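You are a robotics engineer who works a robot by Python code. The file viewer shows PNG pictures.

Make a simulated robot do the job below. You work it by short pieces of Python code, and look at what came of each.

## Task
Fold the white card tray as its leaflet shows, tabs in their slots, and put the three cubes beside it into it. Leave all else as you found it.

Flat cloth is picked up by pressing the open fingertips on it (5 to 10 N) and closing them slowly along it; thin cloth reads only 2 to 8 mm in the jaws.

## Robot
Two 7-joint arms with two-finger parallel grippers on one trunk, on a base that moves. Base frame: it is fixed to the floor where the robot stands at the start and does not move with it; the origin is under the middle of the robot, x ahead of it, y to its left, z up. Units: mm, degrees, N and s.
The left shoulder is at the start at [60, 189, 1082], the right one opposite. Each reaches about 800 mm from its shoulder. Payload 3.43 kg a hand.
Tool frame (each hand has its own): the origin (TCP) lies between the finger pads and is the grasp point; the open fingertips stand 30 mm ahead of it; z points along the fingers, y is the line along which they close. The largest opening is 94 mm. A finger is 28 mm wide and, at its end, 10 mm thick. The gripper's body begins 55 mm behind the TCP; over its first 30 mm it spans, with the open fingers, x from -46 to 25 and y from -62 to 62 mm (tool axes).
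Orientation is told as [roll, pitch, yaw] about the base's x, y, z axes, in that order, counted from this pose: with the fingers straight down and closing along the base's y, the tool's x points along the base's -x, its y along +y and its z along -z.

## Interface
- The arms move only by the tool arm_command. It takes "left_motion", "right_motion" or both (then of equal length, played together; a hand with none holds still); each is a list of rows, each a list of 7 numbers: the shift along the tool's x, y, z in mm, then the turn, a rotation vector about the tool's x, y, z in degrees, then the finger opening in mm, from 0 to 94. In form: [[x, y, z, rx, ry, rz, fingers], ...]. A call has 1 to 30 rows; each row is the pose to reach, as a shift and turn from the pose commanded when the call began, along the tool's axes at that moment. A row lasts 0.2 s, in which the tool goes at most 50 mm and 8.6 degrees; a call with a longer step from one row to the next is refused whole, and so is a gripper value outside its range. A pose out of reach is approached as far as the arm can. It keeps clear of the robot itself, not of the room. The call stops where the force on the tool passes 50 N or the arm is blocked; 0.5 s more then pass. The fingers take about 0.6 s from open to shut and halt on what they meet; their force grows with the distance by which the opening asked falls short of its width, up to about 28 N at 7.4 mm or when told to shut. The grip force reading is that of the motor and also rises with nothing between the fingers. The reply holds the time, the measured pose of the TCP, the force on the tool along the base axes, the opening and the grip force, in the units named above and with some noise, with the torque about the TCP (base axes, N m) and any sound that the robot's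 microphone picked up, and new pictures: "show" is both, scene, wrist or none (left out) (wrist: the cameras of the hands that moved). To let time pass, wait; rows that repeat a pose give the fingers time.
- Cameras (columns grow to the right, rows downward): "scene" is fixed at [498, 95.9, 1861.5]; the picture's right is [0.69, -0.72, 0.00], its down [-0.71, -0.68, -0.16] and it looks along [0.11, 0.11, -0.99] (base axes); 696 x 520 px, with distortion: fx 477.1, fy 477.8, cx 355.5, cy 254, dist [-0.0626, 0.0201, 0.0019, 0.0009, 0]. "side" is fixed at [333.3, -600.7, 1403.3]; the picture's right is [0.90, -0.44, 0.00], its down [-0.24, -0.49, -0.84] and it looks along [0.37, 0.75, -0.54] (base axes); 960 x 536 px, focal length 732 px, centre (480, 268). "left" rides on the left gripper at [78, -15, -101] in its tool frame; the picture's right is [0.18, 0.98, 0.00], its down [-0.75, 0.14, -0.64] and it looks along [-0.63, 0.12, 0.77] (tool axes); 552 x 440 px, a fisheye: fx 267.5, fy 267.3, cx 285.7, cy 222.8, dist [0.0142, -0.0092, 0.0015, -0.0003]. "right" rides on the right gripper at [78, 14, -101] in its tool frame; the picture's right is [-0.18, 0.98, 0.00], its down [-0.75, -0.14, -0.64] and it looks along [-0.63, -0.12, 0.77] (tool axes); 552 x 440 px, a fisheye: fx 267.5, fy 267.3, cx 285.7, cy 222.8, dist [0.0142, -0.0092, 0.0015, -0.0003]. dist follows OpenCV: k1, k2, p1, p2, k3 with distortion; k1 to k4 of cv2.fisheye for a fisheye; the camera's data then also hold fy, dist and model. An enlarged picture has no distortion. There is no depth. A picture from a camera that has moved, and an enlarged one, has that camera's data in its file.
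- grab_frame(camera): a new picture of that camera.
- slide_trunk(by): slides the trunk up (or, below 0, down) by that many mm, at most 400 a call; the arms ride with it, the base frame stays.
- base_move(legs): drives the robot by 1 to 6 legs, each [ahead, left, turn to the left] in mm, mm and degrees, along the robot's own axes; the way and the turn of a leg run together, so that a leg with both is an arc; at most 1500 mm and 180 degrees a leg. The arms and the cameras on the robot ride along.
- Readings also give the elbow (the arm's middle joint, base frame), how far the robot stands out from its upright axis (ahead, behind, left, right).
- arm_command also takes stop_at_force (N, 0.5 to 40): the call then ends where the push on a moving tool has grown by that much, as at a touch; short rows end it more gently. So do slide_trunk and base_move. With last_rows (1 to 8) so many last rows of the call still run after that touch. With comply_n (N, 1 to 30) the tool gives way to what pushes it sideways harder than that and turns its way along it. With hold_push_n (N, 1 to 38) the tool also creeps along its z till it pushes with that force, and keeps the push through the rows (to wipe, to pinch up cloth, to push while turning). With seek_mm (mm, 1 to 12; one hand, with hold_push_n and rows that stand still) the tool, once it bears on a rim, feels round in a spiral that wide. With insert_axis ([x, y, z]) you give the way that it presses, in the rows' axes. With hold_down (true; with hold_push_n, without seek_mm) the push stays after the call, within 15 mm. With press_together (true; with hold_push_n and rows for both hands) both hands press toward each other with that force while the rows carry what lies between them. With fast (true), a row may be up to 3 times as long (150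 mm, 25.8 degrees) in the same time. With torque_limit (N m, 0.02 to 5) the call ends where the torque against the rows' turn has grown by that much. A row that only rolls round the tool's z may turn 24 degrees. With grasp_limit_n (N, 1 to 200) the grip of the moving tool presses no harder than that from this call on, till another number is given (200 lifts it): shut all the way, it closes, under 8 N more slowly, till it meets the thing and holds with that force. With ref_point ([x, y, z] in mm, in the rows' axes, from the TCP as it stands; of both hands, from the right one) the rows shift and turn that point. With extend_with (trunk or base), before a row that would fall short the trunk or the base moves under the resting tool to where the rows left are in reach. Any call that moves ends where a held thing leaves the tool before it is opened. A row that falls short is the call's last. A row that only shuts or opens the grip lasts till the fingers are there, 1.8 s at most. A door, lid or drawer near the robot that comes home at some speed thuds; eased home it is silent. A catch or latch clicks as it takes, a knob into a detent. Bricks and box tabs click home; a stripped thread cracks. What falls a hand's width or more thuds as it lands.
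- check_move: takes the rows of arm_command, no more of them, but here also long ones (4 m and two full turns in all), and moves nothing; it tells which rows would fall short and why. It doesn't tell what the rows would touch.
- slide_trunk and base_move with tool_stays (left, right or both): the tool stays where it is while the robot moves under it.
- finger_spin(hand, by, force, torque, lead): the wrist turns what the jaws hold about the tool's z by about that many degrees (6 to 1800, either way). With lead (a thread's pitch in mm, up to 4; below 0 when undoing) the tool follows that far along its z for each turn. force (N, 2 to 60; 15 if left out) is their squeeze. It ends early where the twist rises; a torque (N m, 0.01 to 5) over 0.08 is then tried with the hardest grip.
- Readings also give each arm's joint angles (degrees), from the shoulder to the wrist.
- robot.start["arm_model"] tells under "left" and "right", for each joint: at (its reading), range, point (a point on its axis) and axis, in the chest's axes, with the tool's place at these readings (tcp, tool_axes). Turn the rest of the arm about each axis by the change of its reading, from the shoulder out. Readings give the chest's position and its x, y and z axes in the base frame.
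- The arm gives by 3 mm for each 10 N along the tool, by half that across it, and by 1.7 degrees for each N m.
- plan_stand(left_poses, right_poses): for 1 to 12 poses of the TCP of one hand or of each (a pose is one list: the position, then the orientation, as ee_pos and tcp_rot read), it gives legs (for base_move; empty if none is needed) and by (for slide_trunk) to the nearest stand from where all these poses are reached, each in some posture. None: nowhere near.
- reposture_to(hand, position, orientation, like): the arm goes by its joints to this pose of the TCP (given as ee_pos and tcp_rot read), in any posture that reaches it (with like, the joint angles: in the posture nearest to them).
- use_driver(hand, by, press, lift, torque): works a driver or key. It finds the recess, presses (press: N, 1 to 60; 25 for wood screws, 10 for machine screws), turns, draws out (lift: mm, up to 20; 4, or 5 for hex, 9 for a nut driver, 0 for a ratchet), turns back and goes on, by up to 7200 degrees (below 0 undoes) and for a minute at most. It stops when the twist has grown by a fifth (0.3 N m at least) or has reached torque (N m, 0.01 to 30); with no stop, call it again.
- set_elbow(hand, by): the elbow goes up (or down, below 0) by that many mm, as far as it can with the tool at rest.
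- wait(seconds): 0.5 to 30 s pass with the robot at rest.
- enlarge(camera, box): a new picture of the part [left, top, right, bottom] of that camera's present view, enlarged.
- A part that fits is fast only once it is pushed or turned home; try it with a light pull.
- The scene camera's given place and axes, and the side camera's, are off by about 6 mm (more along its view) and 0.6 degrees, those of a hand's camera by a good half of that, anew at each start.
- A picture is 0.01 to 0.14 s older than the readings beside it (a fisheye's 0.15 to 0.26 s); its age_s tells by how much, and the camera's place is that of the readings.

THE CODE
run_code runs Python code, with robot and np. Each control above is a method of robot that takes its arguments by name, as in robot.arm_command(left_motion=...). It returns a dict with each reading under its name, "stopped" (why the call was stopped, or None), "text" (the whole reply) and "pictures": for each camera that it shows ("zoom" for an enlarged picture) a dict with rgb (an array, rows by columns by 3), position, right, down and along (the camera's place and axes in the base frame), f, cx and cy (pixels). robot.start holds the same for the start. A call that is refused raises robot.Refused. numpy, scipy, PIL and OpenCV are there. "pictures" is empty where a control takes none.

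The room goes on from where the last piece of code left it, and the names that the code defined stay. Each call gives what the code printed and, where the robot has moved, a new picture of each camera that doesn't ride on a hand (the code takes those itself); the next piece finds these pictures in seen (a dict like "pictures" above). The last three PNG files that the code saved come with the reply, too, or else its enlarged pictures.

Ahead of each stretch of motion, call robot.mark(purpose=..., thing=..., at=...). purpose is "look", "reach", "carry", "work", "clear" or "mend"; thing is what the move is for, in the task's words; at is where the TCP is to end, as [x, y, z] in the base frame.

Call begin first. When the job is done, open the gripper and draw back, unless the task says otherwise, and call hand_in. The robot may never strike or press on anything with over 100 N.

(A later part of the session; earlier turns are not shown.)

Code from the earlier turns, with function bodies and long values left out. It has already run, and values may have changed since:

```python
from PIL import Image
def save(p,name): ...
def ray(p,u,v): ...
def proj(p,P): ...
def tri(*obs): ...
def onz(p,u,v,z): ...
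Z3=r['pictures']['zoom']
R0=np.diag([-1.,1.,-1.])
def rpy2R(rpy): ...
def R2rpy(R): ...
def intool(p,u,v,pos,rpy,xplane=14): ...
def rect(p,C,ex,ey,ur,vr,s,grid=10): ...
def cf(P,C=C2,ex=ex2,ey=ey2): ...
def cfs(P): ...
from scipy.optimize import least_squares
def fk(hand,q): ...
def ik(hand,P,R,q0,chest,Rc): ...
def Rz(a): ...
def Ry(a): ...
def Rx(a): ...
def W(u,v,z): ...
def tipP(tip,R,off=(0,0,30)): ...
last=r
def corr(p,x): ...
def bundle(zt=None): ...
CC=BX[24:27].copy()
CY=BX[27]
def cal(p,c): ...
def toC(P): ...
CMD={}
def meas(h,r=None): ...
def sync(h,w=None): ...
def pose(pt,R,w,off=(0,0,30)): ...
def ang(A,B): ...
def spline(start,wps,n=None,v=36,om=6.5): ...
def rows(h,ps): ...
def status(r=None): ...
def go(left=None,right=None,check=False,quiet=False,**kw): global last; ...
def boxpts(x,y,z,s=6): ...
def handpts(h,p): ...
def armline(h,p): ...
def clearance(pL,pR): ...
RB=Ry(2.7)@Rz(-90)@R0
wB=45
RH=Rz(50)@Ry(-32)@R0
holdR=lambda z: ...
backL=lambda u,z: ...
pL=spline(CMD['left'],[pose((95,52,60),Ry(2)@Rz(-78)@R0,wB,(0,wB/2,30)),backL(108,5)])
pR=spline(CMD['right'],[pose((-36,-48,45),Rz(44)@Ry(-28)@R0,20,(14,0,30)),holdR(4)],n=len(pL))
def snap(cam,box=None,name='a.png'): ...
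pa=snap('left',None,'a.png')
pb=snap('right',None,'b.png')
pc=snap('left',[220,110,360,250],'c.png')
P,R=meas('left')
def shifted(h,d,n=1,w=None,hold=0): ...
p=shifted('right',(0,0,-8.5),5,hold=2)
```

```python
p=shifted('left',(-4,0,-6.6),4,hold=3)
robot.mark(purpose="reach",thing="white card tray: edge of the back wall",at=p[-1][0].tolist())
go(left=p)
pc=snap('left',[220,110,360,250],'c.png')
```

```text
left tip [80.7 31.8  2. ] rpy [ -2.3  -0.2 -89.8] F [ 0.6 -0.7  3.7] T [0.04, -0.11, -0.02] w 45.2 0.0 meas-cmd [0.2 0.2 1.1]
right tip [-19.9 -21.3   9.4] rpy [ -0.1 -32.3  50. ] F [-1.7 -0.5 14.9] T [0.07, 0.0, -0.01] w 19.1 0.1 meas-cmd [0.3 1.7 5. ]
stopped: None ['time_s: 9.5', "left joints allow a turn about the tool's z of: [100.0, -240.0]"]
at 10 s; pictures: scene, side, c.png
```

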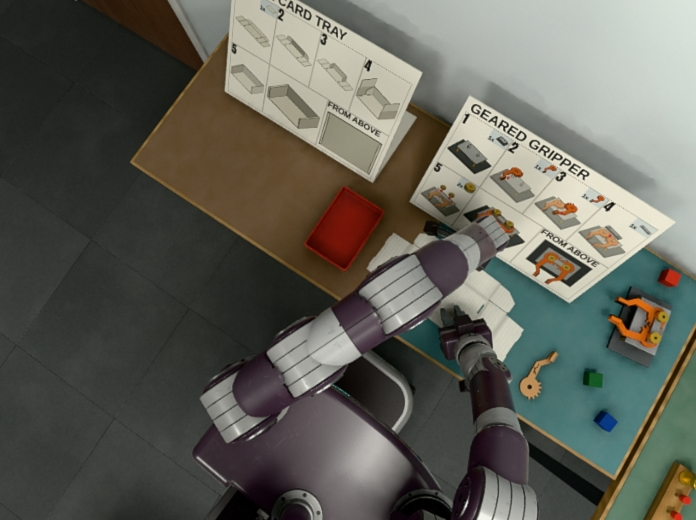

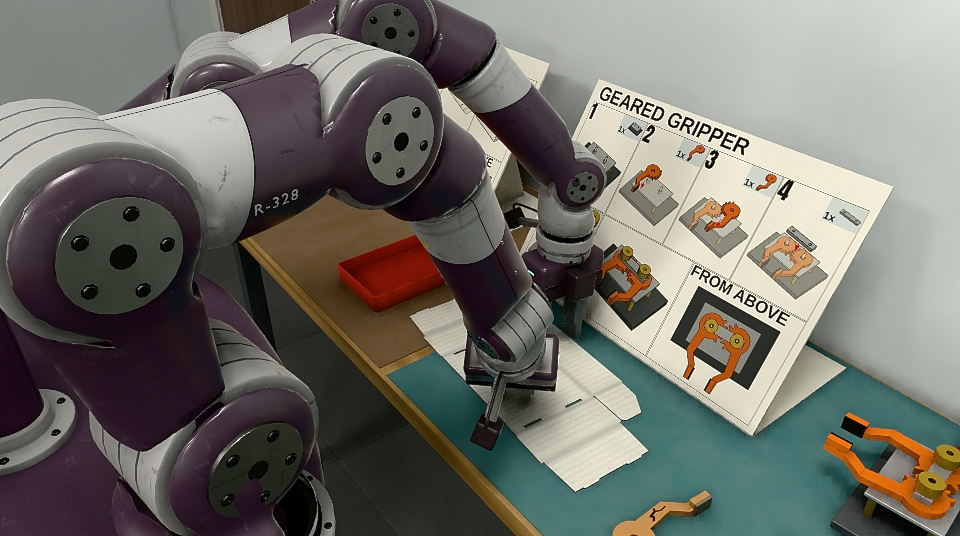

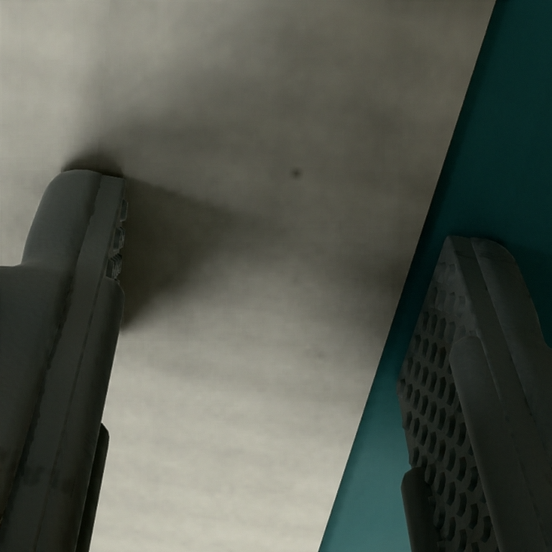

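```python
p=shifted('left',(-5.6,0,0.4),3,hold=3)
robot.mark(purpose="work",thing="white card tray: fold the back wall up",at=p[-1][0].tolist())
go(left=p)
pc=snap('left',[220,110,360,250],'c.png')
```

```text
left tip [77.  33.2  2.9] rpy [ -2.   -0.1 -89.9] F [6.5 0.1 0.6] T [0.01, -0.2, 0.0] w 46.1 2.8 meas-cmd [2.  1.6 1.6]
right tip [-19.8 -21.3   9.4] rpy [  0.  -32.3  50. ] F [-1.4  0.4 16.6] T [0.03, 0.01, 0.01] w 19.1 0.1 meas-cmd [0.4 1.7 5. ]
stopped: None ['time_s: 10.8', "left joints allow a turn about the tool's z of: [100.0, -240.0]"]
at 11 s; pictures: scene, side, c.png
```

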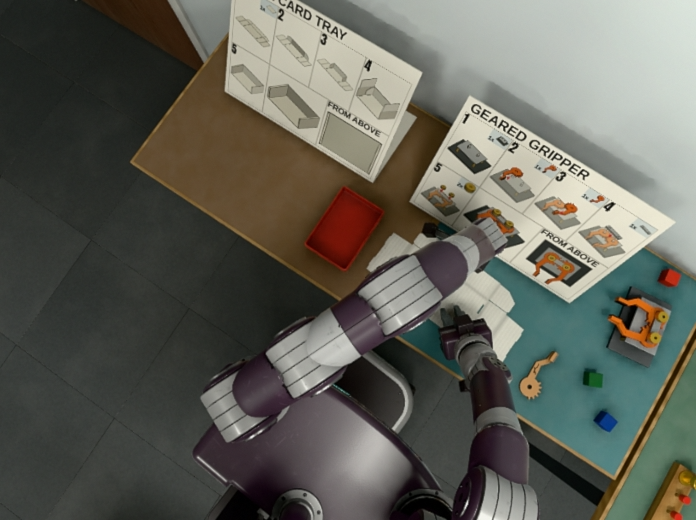

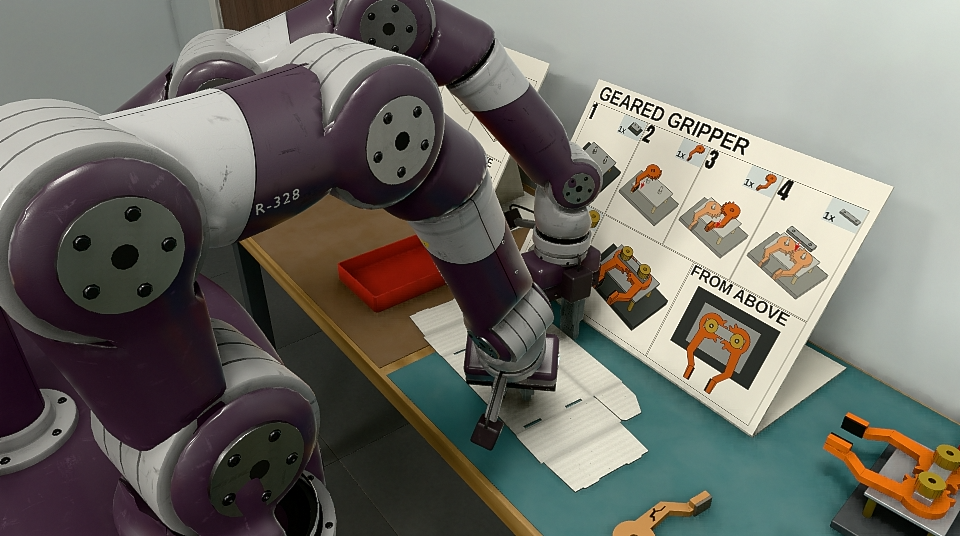

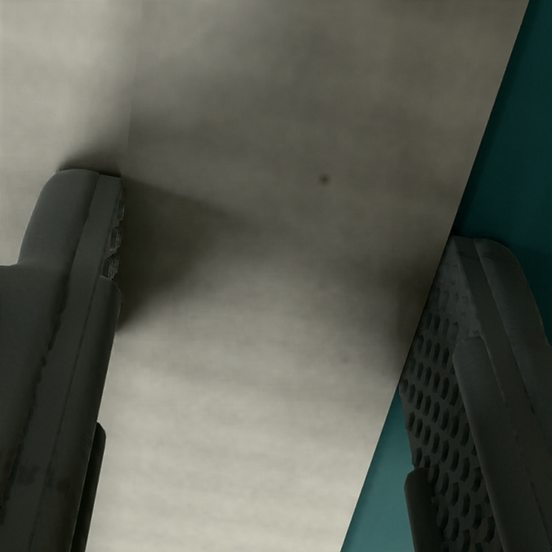

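```python
print([toC(onz(pc,*uv,CC[2]+2.3)) for uv in [(141,10),(130,140)]], toC(onz(pc,528,0,CC[2]+3)))
B0=CMD['left'];Cm=np.array([[0.36,0.13],[0.13,0.28]])
def arcB(th,Rr=47.2,N=6.5):
    t=np.radians(th);t0=np.radians(1)
    F=N*np.array([np.cos(t),np.sin(t)])+min(1,th/25)*np.array([np.sin(t),-np.cos(t)])
    d=Rr*np.array([np.cos(t)-np.cos(t0),np.sin(t)-np.sin(t0)])-Cm@(F-np.array([6.5,0.3]))
    return (B0[0]+Rz(CY)@np.array([d[0],0,d[1]]),B0[1],B0[2])
p=[arcB(t) for t in (5,11,18,25,32,38,40,40,40)]
go(left=p)
pa=snap('left',None,'a.png');pc=snap('side',[480,270,680,440],'c.png')
```

```text
[array([53.4, 68.3,  2.3]), array([53.7, 51.2,  2.3])] [100.1  78.9   3. ]
left tip [63.1 32.4 29.2] rpy [ -2.6  -0.1 -89.9] F [-0.  -0.4  0.5] T [0.0, 0.01, -0.02] w 44.9 0.1 meas-cmd [-0.5  0.8 -0.9]
right tip [-20.1 -21.2   9.4] rpy [  0.  -32.3  50.1] F [-1.1  0.3 15. ] T [0.08, -0.01, 0.06] w 19.1 0.1 meas-cmd [0.2 1.7 5. ]
stopped: None ['time_s: 12.9', "left joints allow a turn about the tool's z of: [100.0, -240.0]"]
at 13 s; pictures: scene, side, a.png, c.png
```

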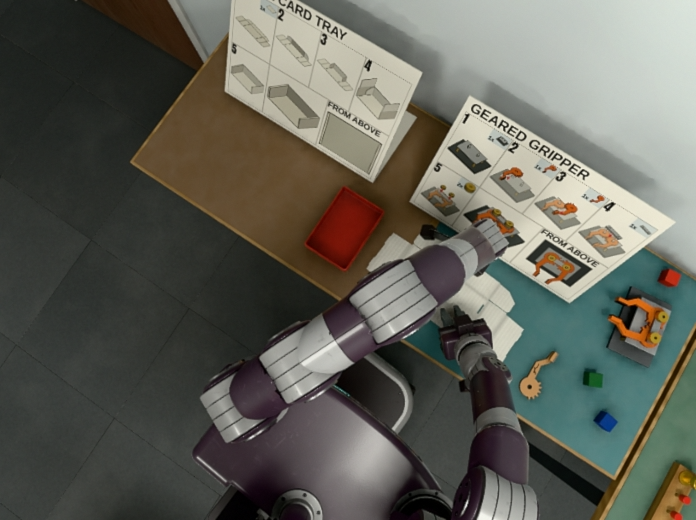

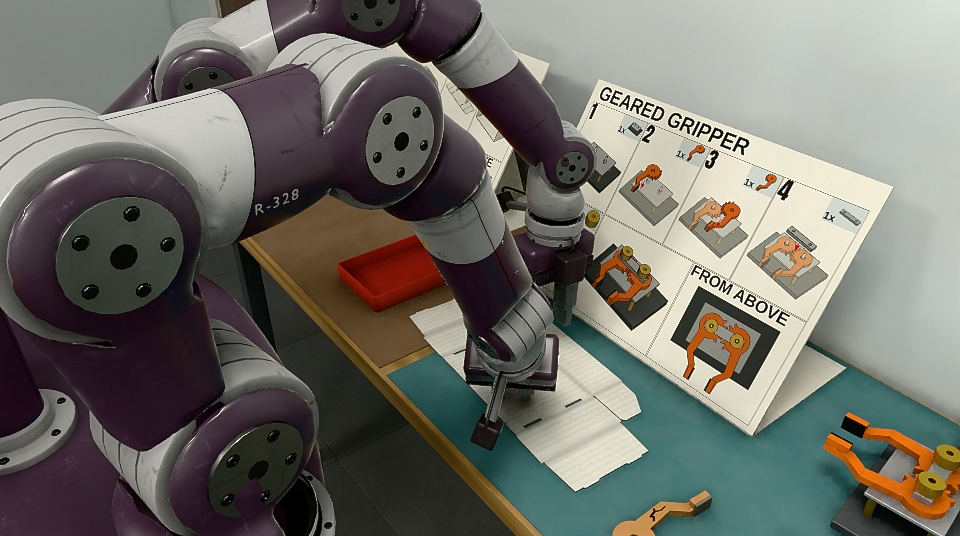

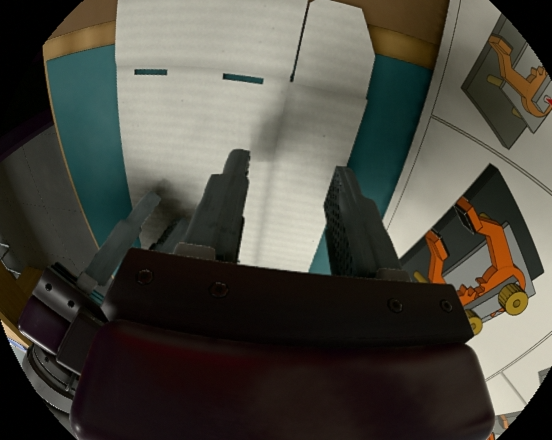

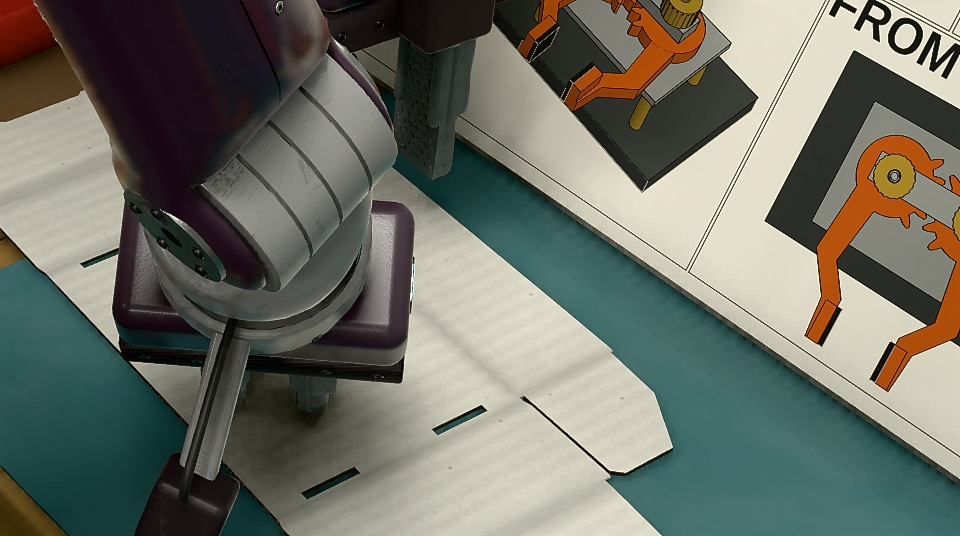

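```python
Z3b=snap('side',[520,345,680,435],'a.png')
Image.fromarray(np.dstack([np.asarray(Z3['rgb'])[...,0],np.asarray(Z3b['rgb'])[...,0],np.asarray(Z3b['rgb'])[...,0]]).astype('uint8')).save('b.png')
pc=snap('left',[260,0,400,140],'c.png')
print(last['text'])
```

```text
time_s: 12.9
left_ee_pos: [736.5, 32.8, 860.4]
left_tcp_rot: [-2.6, -0.1, -83.4]
left_wrist_force: [0.0, -0.4, 0.5]
left_mean force: [-0.11, 0.06, -0.15]
left_torque: [0.0, 0.01, -0.02]
left_grip_width: 44.9
left_grasp_force: 0.1
left_joint angles: [-19.4, 52.1, -0.4, 88.2, 1.4, 42.4, -71.5]
left_elbow: [549.2, 77.1, 1249.9]
right_ee_pos: [649.8, -43.5, 836.0]
right_tcp_rot: [0.0, -32.3, 56.6]
right_wrist_force: [-1.1, 0.2, 15.0]
right_mean force: [-1.08, -0.46, 15.05]
right_torque: [0.08, 0.0, 0.06]
right_grip_width: 19.1
right_grasp_force: 0.1
right_joint angles: [-14.2, -12.0, 89.6, 76.5, 94.1, 18.3, -125.8]
right_elbow: [446.8, -188.1, 1237.0]
left joints allow a turn about the tool's z of: [100.0, -240.0]
trunk travel left (down, up): [-654.0, 336.0]
robot x, y, heading: [244.6, -53.3, 6.2]
stands out: [557.0, 265.0, 272.0, 269.0]
chest position: [247.0, -54.8, 1081.7]
chest axes: [[0.9937, 0.1121, -0.0004], [-0.1121, 0.9937, 0.0002], [0.0004, -0.0002, 1.0]]
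at 13 s; pictures: a.png, b.png, c.png
```

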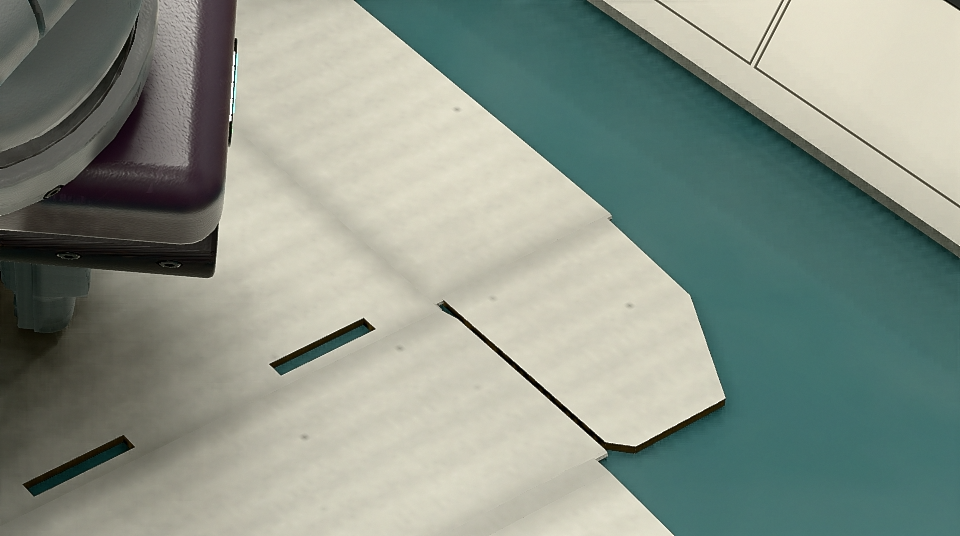

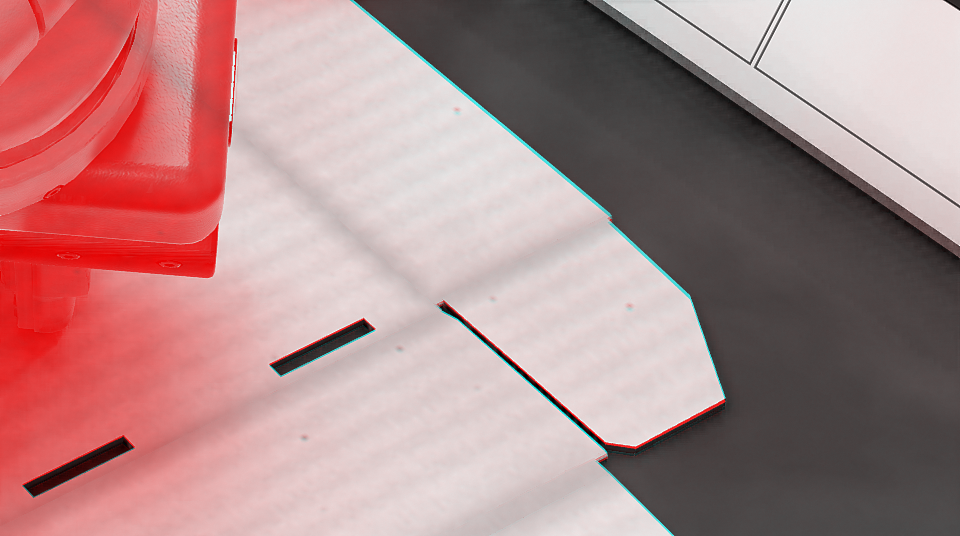

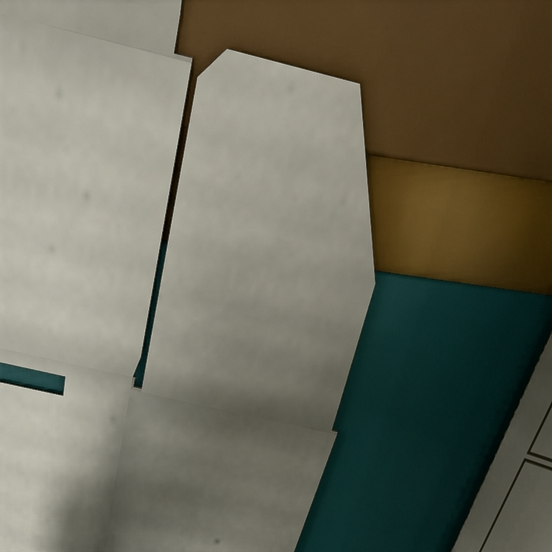

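```python
def status(r=None):
    r=r or last
    for h in ('left','right'):
        P,R=meas(h,r);Rc=Rz(-CY)@R
        try: F=np.array(r[h+'_mean force']);tag='Fmean'
        except Exception: F=np.array(r[h+'_wrist_force']);tag='F'
        print(h,'tip',toC(P+R@[0,0,30]),'rpy',R2rpy(Rc),tag,np.round(Rz(-CY)@F,2).tolist(),'T',np.round(Rz(-CY)@np.array(r[h+'_torque']),2).tolist(),'w',r[h+'_grip_width'],r[h+'_grasp_force'],'meas-cmd',Rz(-CY)@(P-CMD[h][0]))
    extra=[l for l in r['text'].split('\n') if not l.startswith(('left_','right_','trunk travel','robot x','stands out','chest','left joints','right joints'))]
    print('stopped:',r['stopped'],extra)
def off(p,d): return (p[0]+Rz(CY)@np.array(d,float),p[1],p[2])
p=spline(CMD['left'],[off(B0,(5,0,8)),off(B0,(5,0,-0.4))],v=10)
p+=[off(B0,(2.5,0,-0.6)),off(B0,(0.5,0,-1.0)),off(B0,(-0.8,0,-1.2))]
p+=[p[-1]]*2
robot.mark(purpose="mend",thing="white card tray: edge of the back wall",at=p[-1][0].tolist())
go(left=p,right=shifted('right',(0,-0.6,-2),3))
pa=snap('left',[290,140,380,230],'a.png')
robot.mark(purpose="work",thing="white card tray: fold the back wall up",at=off(B0,(-1.2,0,6))[0].tolist())
p=[off(B0,(-0.8,0,1.5)),off(B0,(-0.9,0,4)),off(B0,(-1.2,0,6))];p+=[p[-1]]*2
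go(left=p)
pb=snap('left',[290,140,380,230],'b.png')
Z3c=snap('side',[520,345,680,435],'c.png')
```

```text
left tip [77.5 32.1  0.7] rpy [ -1.9  -0.1 -89.8] Fmean [5.61, 1.69, 2.4] T [0.03, -0.19, 0.04] w 46.2 3.3 meas-cmd [3.2 0.5 0.6]
right tip [-19.9 -21.3   9.4] rpy [  0.  -32.5  50.1] Fmean [-4.37, 0.91, 20.6] T [0.11, 0.05, 0.0] w 19.1 0.0 meas-cmd [0.3 2.2 6.9]
stopped: None ['time_s: 15.0']
left tip [75.4 32.8  7.4] rpy [ -2.2  -0.2 -89.8] Fmean [6.3, -0.94, -0.36] T [0.02, -0.16, -0.03] w 46.5 3.1 meas-cmd [1.7 1.2 0.1]
right tip [-20.  -21.3   9.4] rpy [  0.1 -32.5  50.1] Fmean [-4.98, 1.3, 20.87] T [0.1, 0.03, 0.06] w 19.1 0.0 meas-cmd [0.3 2.1 6.9]
stopped: None ['time_s: 16.1']
at 16 s; pictures: scene, side, a.png, b.png, c.png
```

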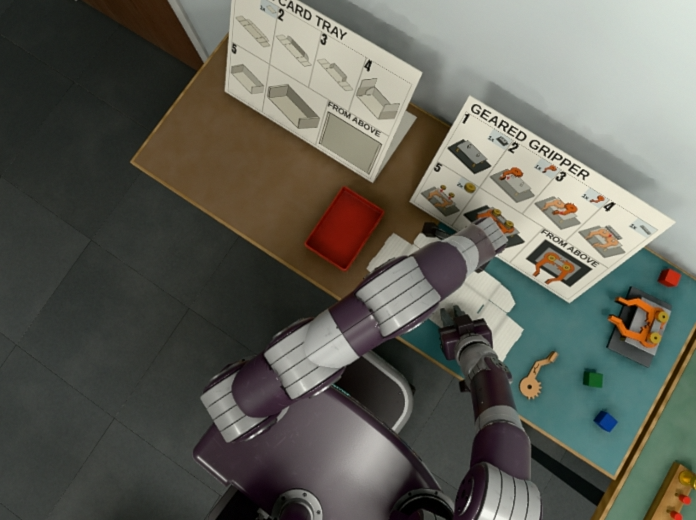

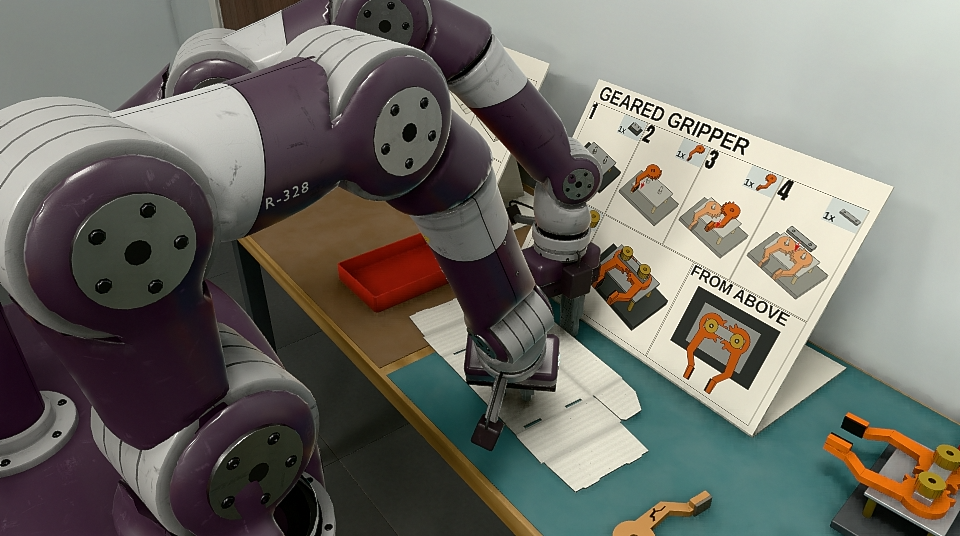

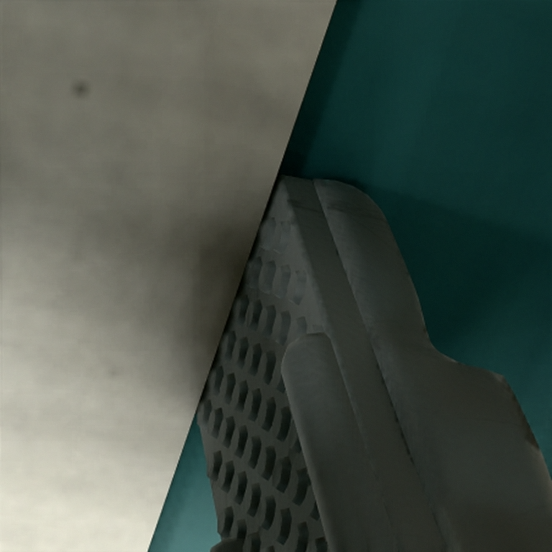

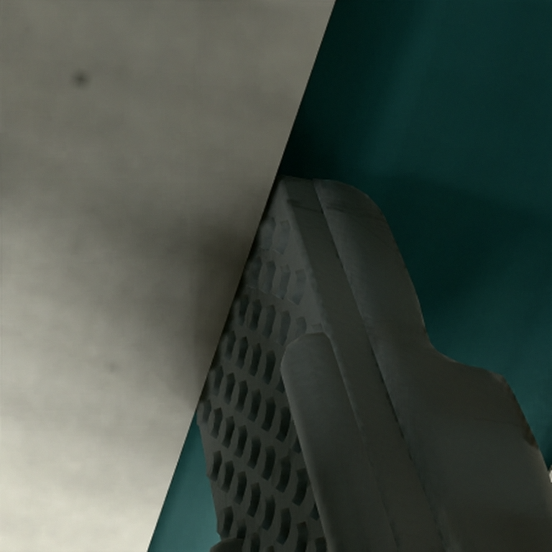

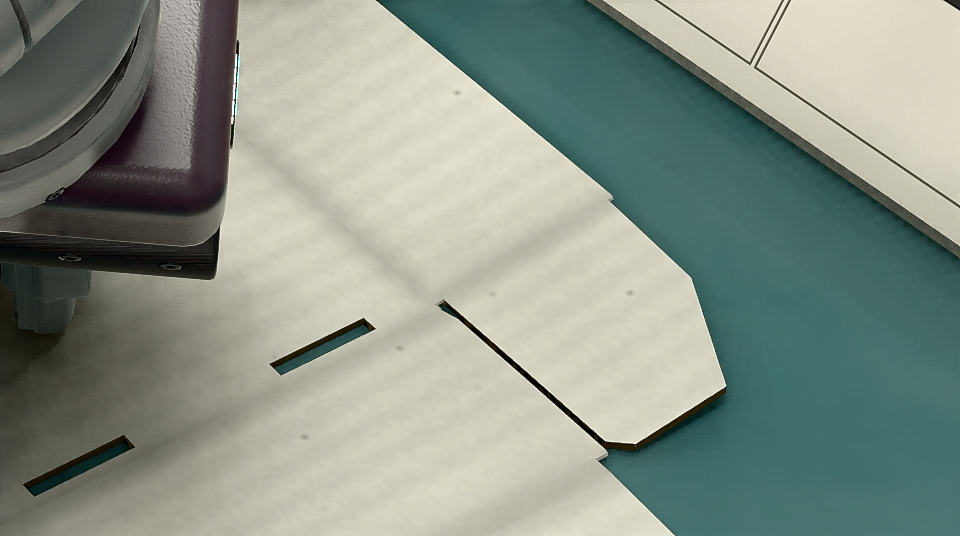

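```python
p=[off(B0,(-2.6,0,8)),off(B0,(-3.8,0,11)),off(B0,(-4.9,0,14.5))];p+=[p[-1]]*2
go(left=p)
pb=snap('left',[290,140,380,230],'b.png')
Z3c=snap('side',[520,345,680,435],'c.png')
```

```text
left tip [72.6 32.7 17.2] rpy [ -1.8  -0.1 -89.7] Fmean [9.55, 0.92, 0.11] T [-0.02, -0.32, 0.05] w 46.7 4.2 meas-cmd [2.3 1.1 1.4]
right tip [-20.1 -21.2   9.4] rpy [  0.  -32.5  50.2] Fmean [-5.14, 0.73, 21.56] T [0.1, 0.1, 0.15] w 19.1 0.0 meas-cmd [0.1 2.2 6.9]
stopped: None ['time_s: 17.2']
at 17 s; pictures: scene, side, b.png, c.png
```

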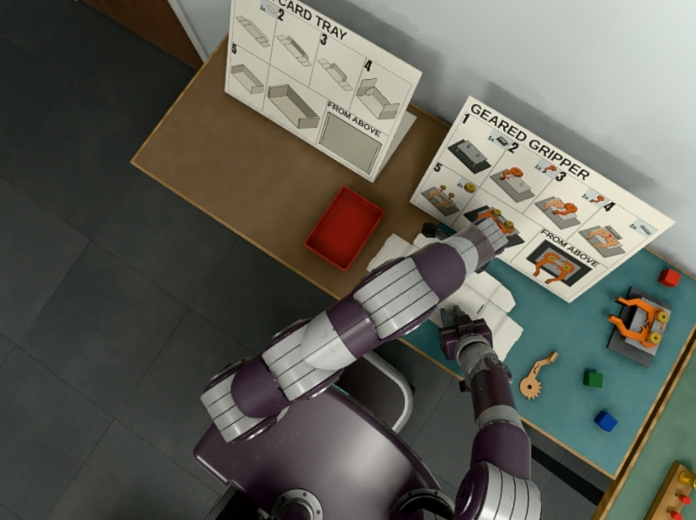

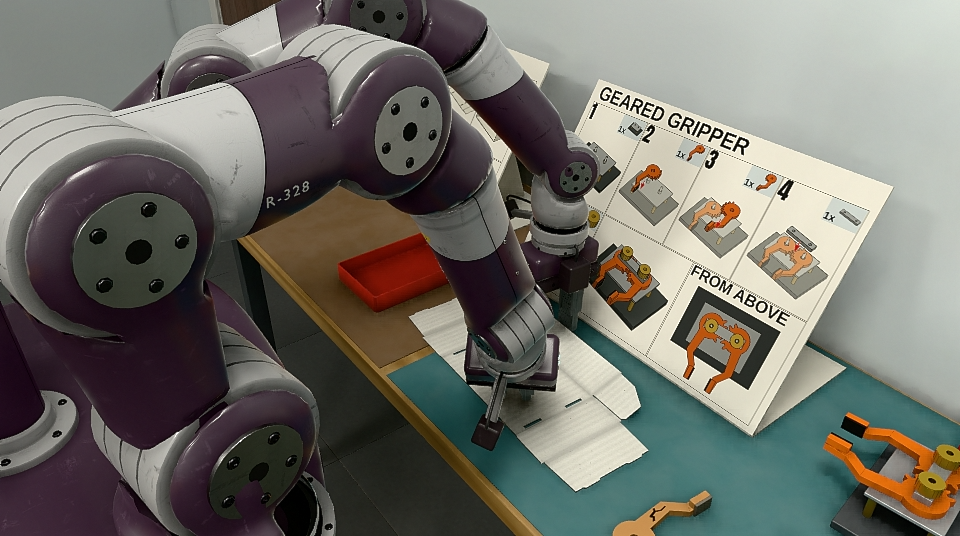

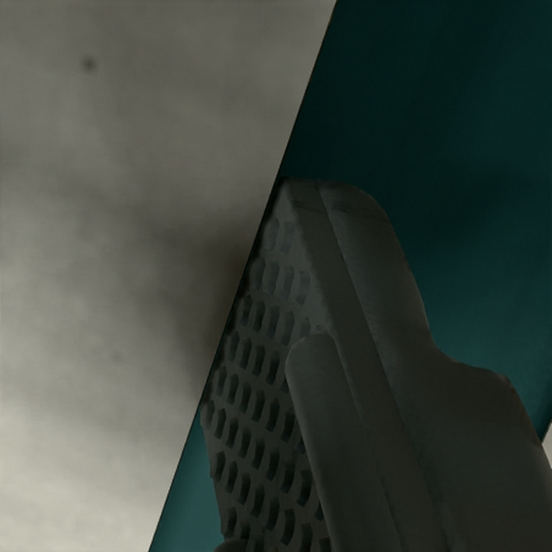

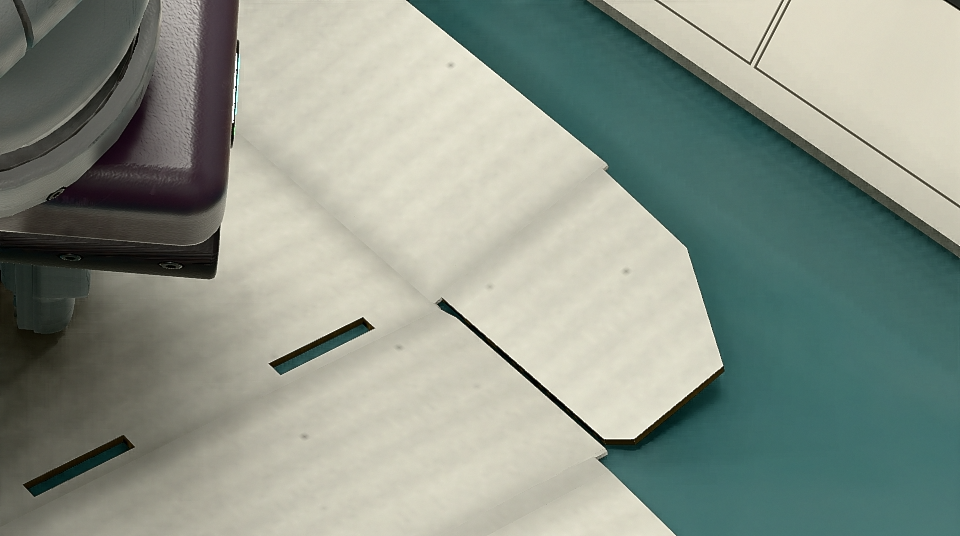

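```python
def backang(p,uv,v=-79.2):
    def f(x): return proj(p,W(56.1+47.2*np.cos(np.radians(x[0])),v+x[1],47.2*np.sin(np.radians(x[0]))))[0]-np.array(uv)
    return least_squares(f,[45,0]).x
print(backang(Z3c,(608,166)),backang(Z3c,(612,219)))
B1=CMD['left'];Cm=np.array([[0.5,0.13],[0.13,0.3]])
def arcB(th,Rr=47.2):
    t=np.radians(th);t0=np.radians(19)
    F=np.array([np.interp(th,[19,35,50],[9.55,10,8.5]),np.interp(th,[19,35,50],[0.1,3,6])])
    d=Rr*np.array([np.cos(t)-np.cos(t0),np.sin(t)-np.sin(t0)])-Cm@(F-np.array([9.55,0.1]))
    return off(B1,(d[0],0,d[1]))
p=[arcB(t) for t in (23,29,35,41,46,50,50,50)]
go(left=p)
pb=snap('left',[290,140,380,230],'b.png')
Z3c=snap('side',[520,345,680,435],'c.png')
```

```text
[ 62.4 -20.9] [ 80.  -36.3]
left tip [56.5 32.8 38.1] rpy [ -1.8  -0.1 -89.8] Fmean [5.1, -0.33, 3.21] T [-0.04, -0.24, 0.01] w 45.9 2.5 meas-cmd [0.8 1.2 3.1]
right tip [-20.1 -21.4   9.4] rpy [ -0.1 -32.5  50.3] Fmean [-4.2, 1.47, 20.4] T [0.14, 0.06, 0.11] w 19.1 0.0 meas-cmd [0.1 2.1 6.9]
stopped: None ['time_s: 18.9']
at 19 s; pictures: scene, side, b.png, c.png
```

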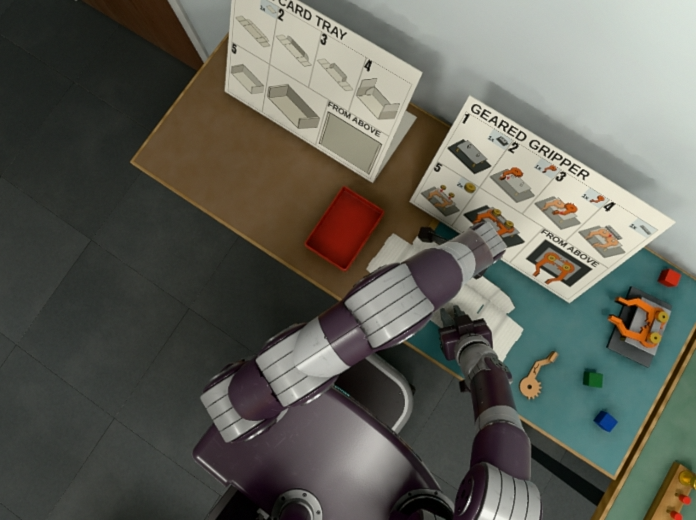

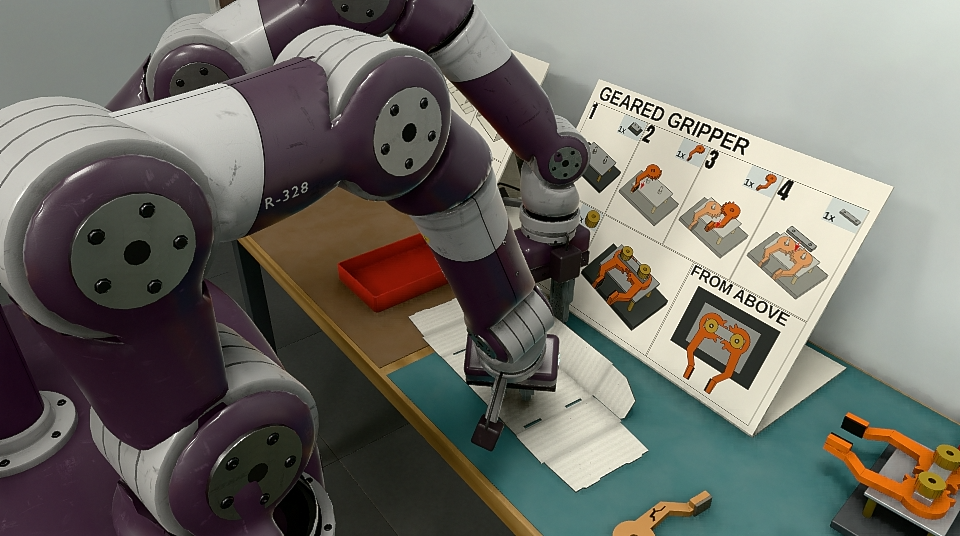

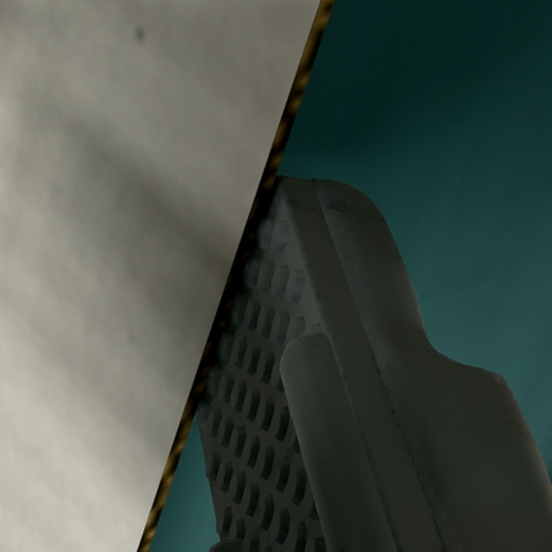

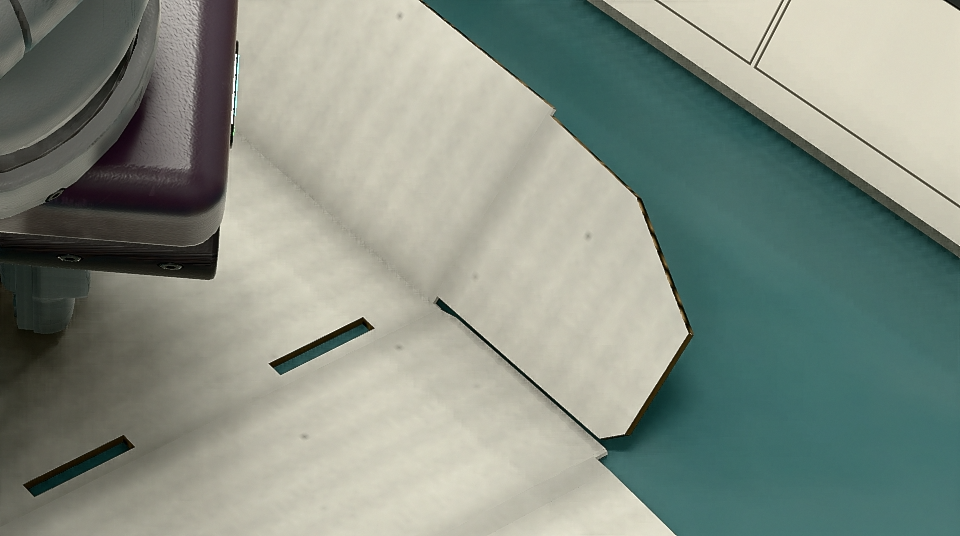

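```python
def backang(p,uv,v=-79.2):
    th=np.arange(-2,150,0.25);t=np.radians(th)
    P=np.array([W(56.1+47.2*np.cos(a),v,47.2*np.sin(a)) for a in t]);e=np.linalg.norm(proj(p,P)-np.array(uv),axis=1);return th[e.argmin()],e.min()
print(backang(Z3c,(608,166)),backang(Z3c,(612,219)),backang(Z3c,(553,110)))
pa=snap('side',[525,275,605,345],'a.png');pb=snap('left',None,'b.png');pc=snap('right',[60,100,400,300],'c.png')
```

```text
(np.float64(19.5), np.float64(0.3270384373515759)) (np.float64(0.25), np.float64(1.9872785626654612)) (np.float64(55.75), np.float64(0.6672039127619702))
at 19 s; pictures: a.png, b.png, c.png
```

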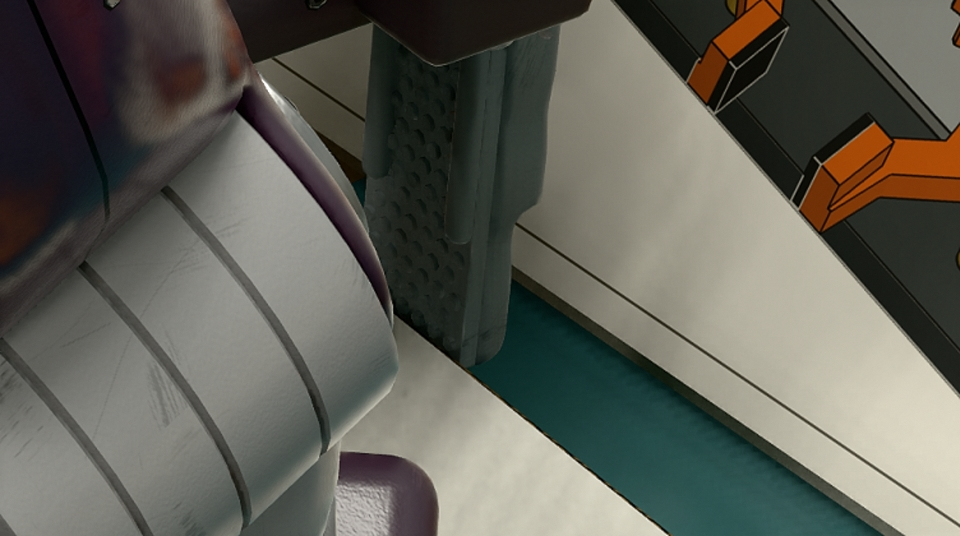

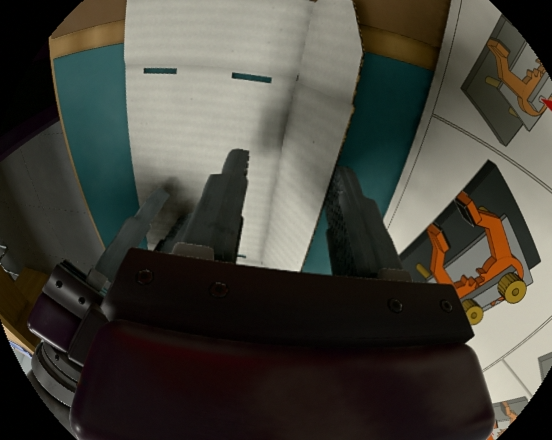

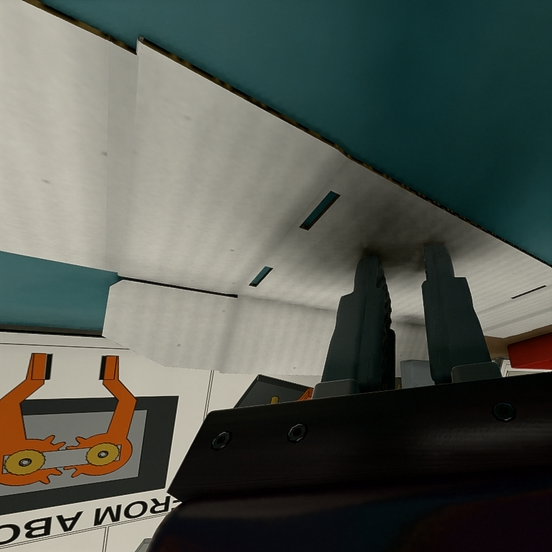

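```python
B2=CMD['left']
def padat(du,dz): return off(B2,(du-25.3,0,dz-32.4))
p=[padat(*x) for x in [(22,33.2),(17,34),(11.5,34),(6,33.6),(0,33)]]+[padat(33*np.cos(np.radians(t)),33*np.sin(np.radians(t))) for t in (99,108,115,120,120,120)]
print(clearance(p[-1],CMD['right']));go(left=p,check=True)
robot.mark(purpose="work",thing="white card tray: fold the back wall up",at=p[-1][0].tolist())
go(left=p,stop_at_force=12)
Z3c=snap('side',[490,320,690,440],'c.png');pb=snap('left',None,'b.png')
```

```text
('hands 29 arms(axis) 206 Lhand-Rarm 144 Rhand-Larm 158', array([-22.,  44.,   4.,  99.,   2.,  35., -70.]), array([ -14.,   -8.,   86.,   78.,   99.,   18., -131.]), np.float64(0.0))
11 rows: every row is in reach
left tip [13.1 32.3 32.1] rpy [ -2.3   0.  -89.9] Fmean [1.67, 0.14, 1.15] T [-0.01, -0.08, 0.02] w 45.3 0.2 meas-cmd [-0.6  0.7  1. ]
right tip [-20.1 -21.3   9.4] rpy [  0.  -32.6  50.1] Fmean [-2.93, 0.79, 19.76] T [0.12, 0.04, 0.12] w 19.1 0.1 meas-cmd [0.1 2.1 6.9]
stopped: None ['time_s: 21.4']
at 21 s; pictures: scene, side, c.png, b.png
```

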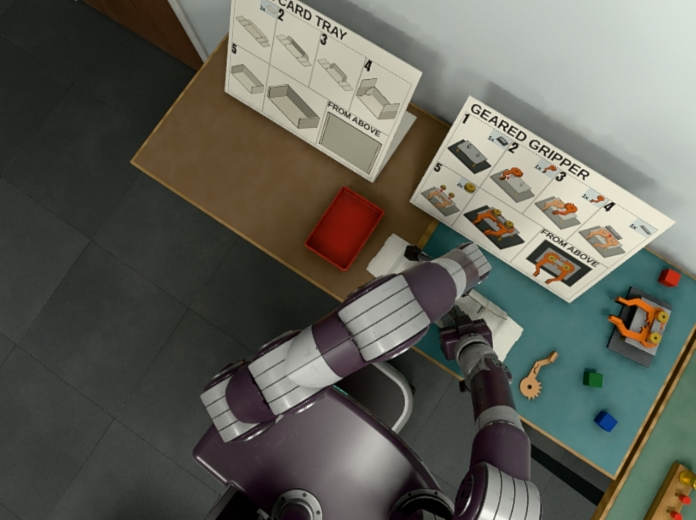

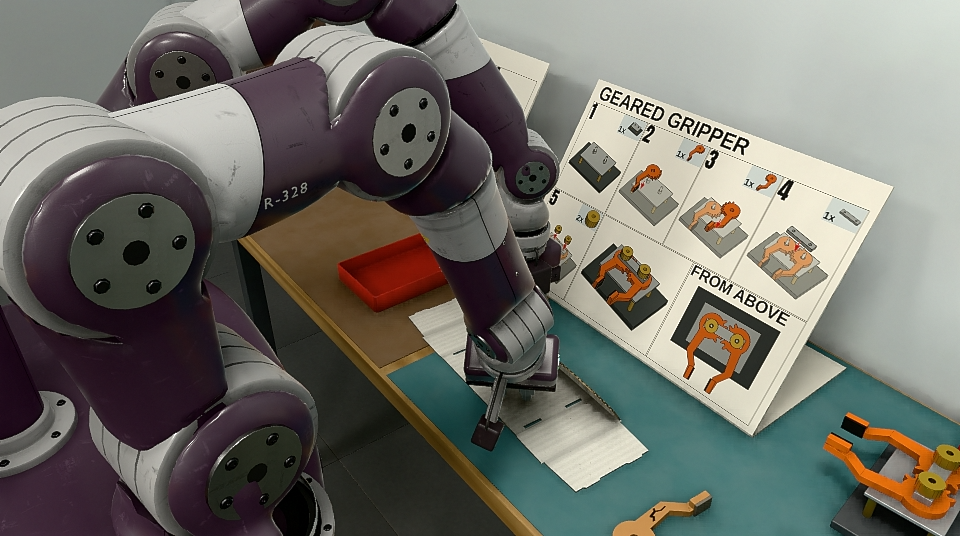

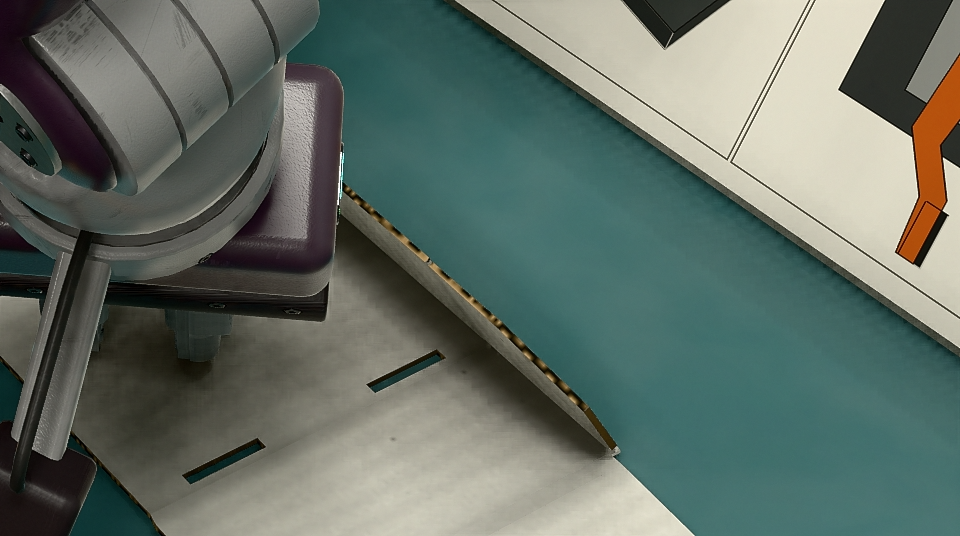

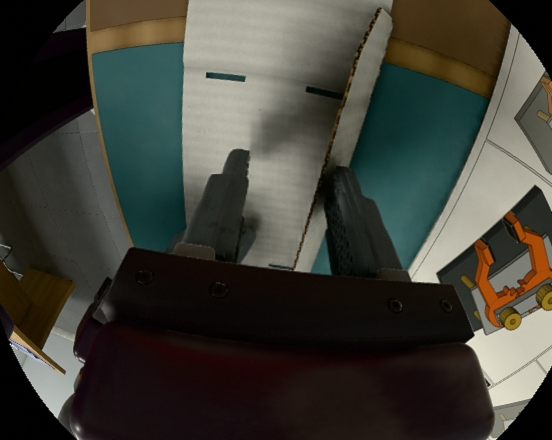

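```python
print(backang(Z3c,(428,262)))
p=spline(CMD['left'],[padat(-3,33),off(padat(9,32),(0,14,0))],v=9)
robot.mark(purpose="clear",thing="white card tray: back wall",at=p[-1][0].tolist())
go(left=p+[p[-1]]*1)
Z3c=snap('side',[490,320,690,440],'c.png');pb=snap('left',None,'b.png')
```

```text
(np.float64(122.0), np.float64(0.20284863442155612))
left tip [38.8 46.6 33.4] rpy [ -2.5  -0.1 -89.8] F [0.39, -0.14, -0.9] T [-0.02, 0.02, 0.02] w 44.8 0.4 meas-cmd [-0.2  0.9 -1.2]
right tip [-20.1 -21.3   9.4] rpy [  0.  -32.6  50.1] F [-3.69, 0.32, 20.5] T [0.07, 0.07, 0.14] w 19.1 0.1 meas-cmd [0.1 2.1 6.9]
stopped: None ['time_s: 23.5']
at 24 s; pictures: scene, side, c.png, b.png
```

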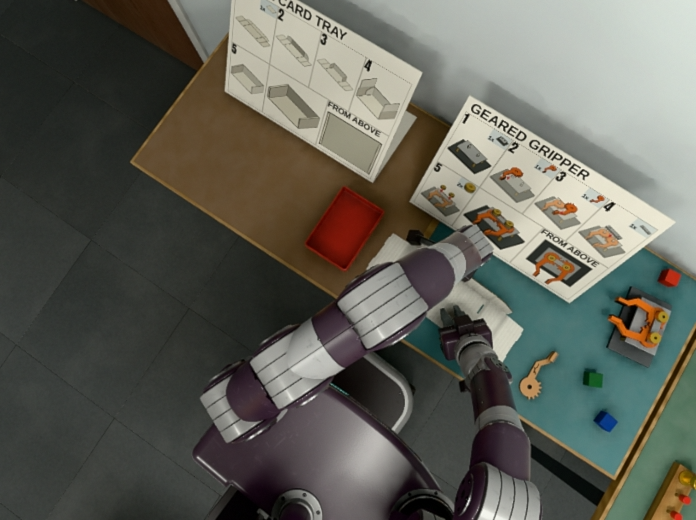

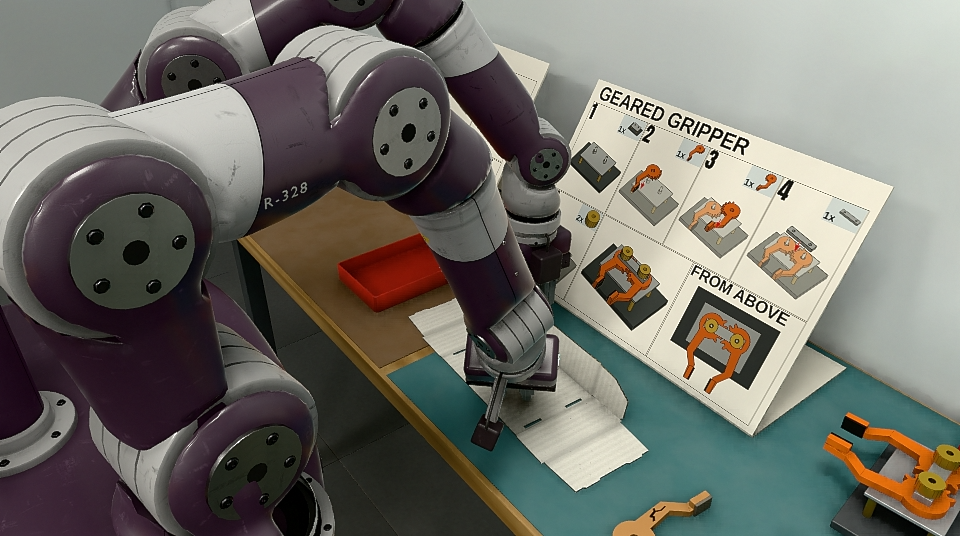

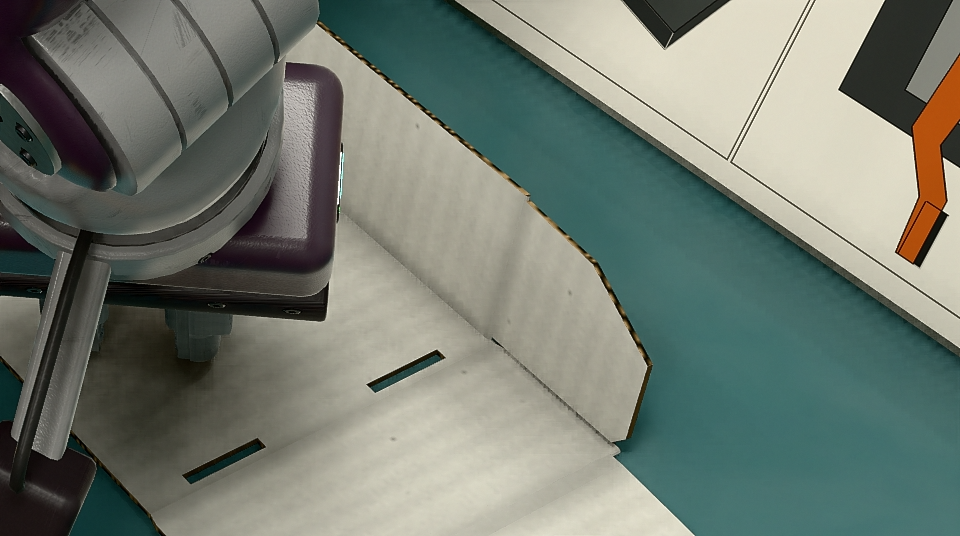

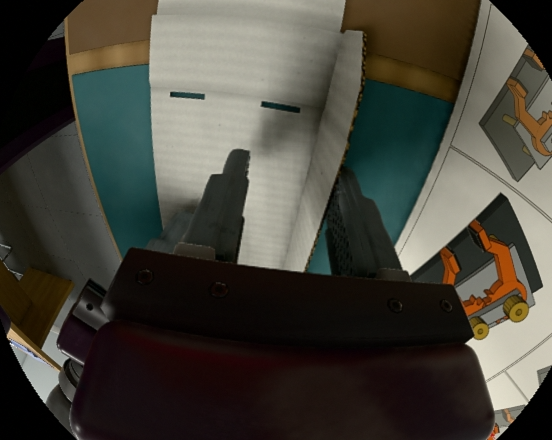

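```python
print(backang(Z3c,(527,196)))
pb=snap('left',[290,140,380,230],'b.png')
P,R=meas('left');print(toC(P+R@[0,22.4,30]),toC(P+R@[0,22.4,14]))
for uv in [(187,95),(280.5,107)]: print(toC(onz(cal(robot.grab_frame(camera='left')['pictures']['left'],'left'),*uv,CC[2]+2)))
pa=snap('side',[515,265,595,335],'a.png')
```

```text
(np.float64(80.75), np.float64(1.2398496292692602))
[61.2 46.6 32.4] [61.9 46.7 48.4]
[-32.1  76.    2. ]
[27.  76.2  2. ]
at 24 s; pictures: b.png, a.png
```

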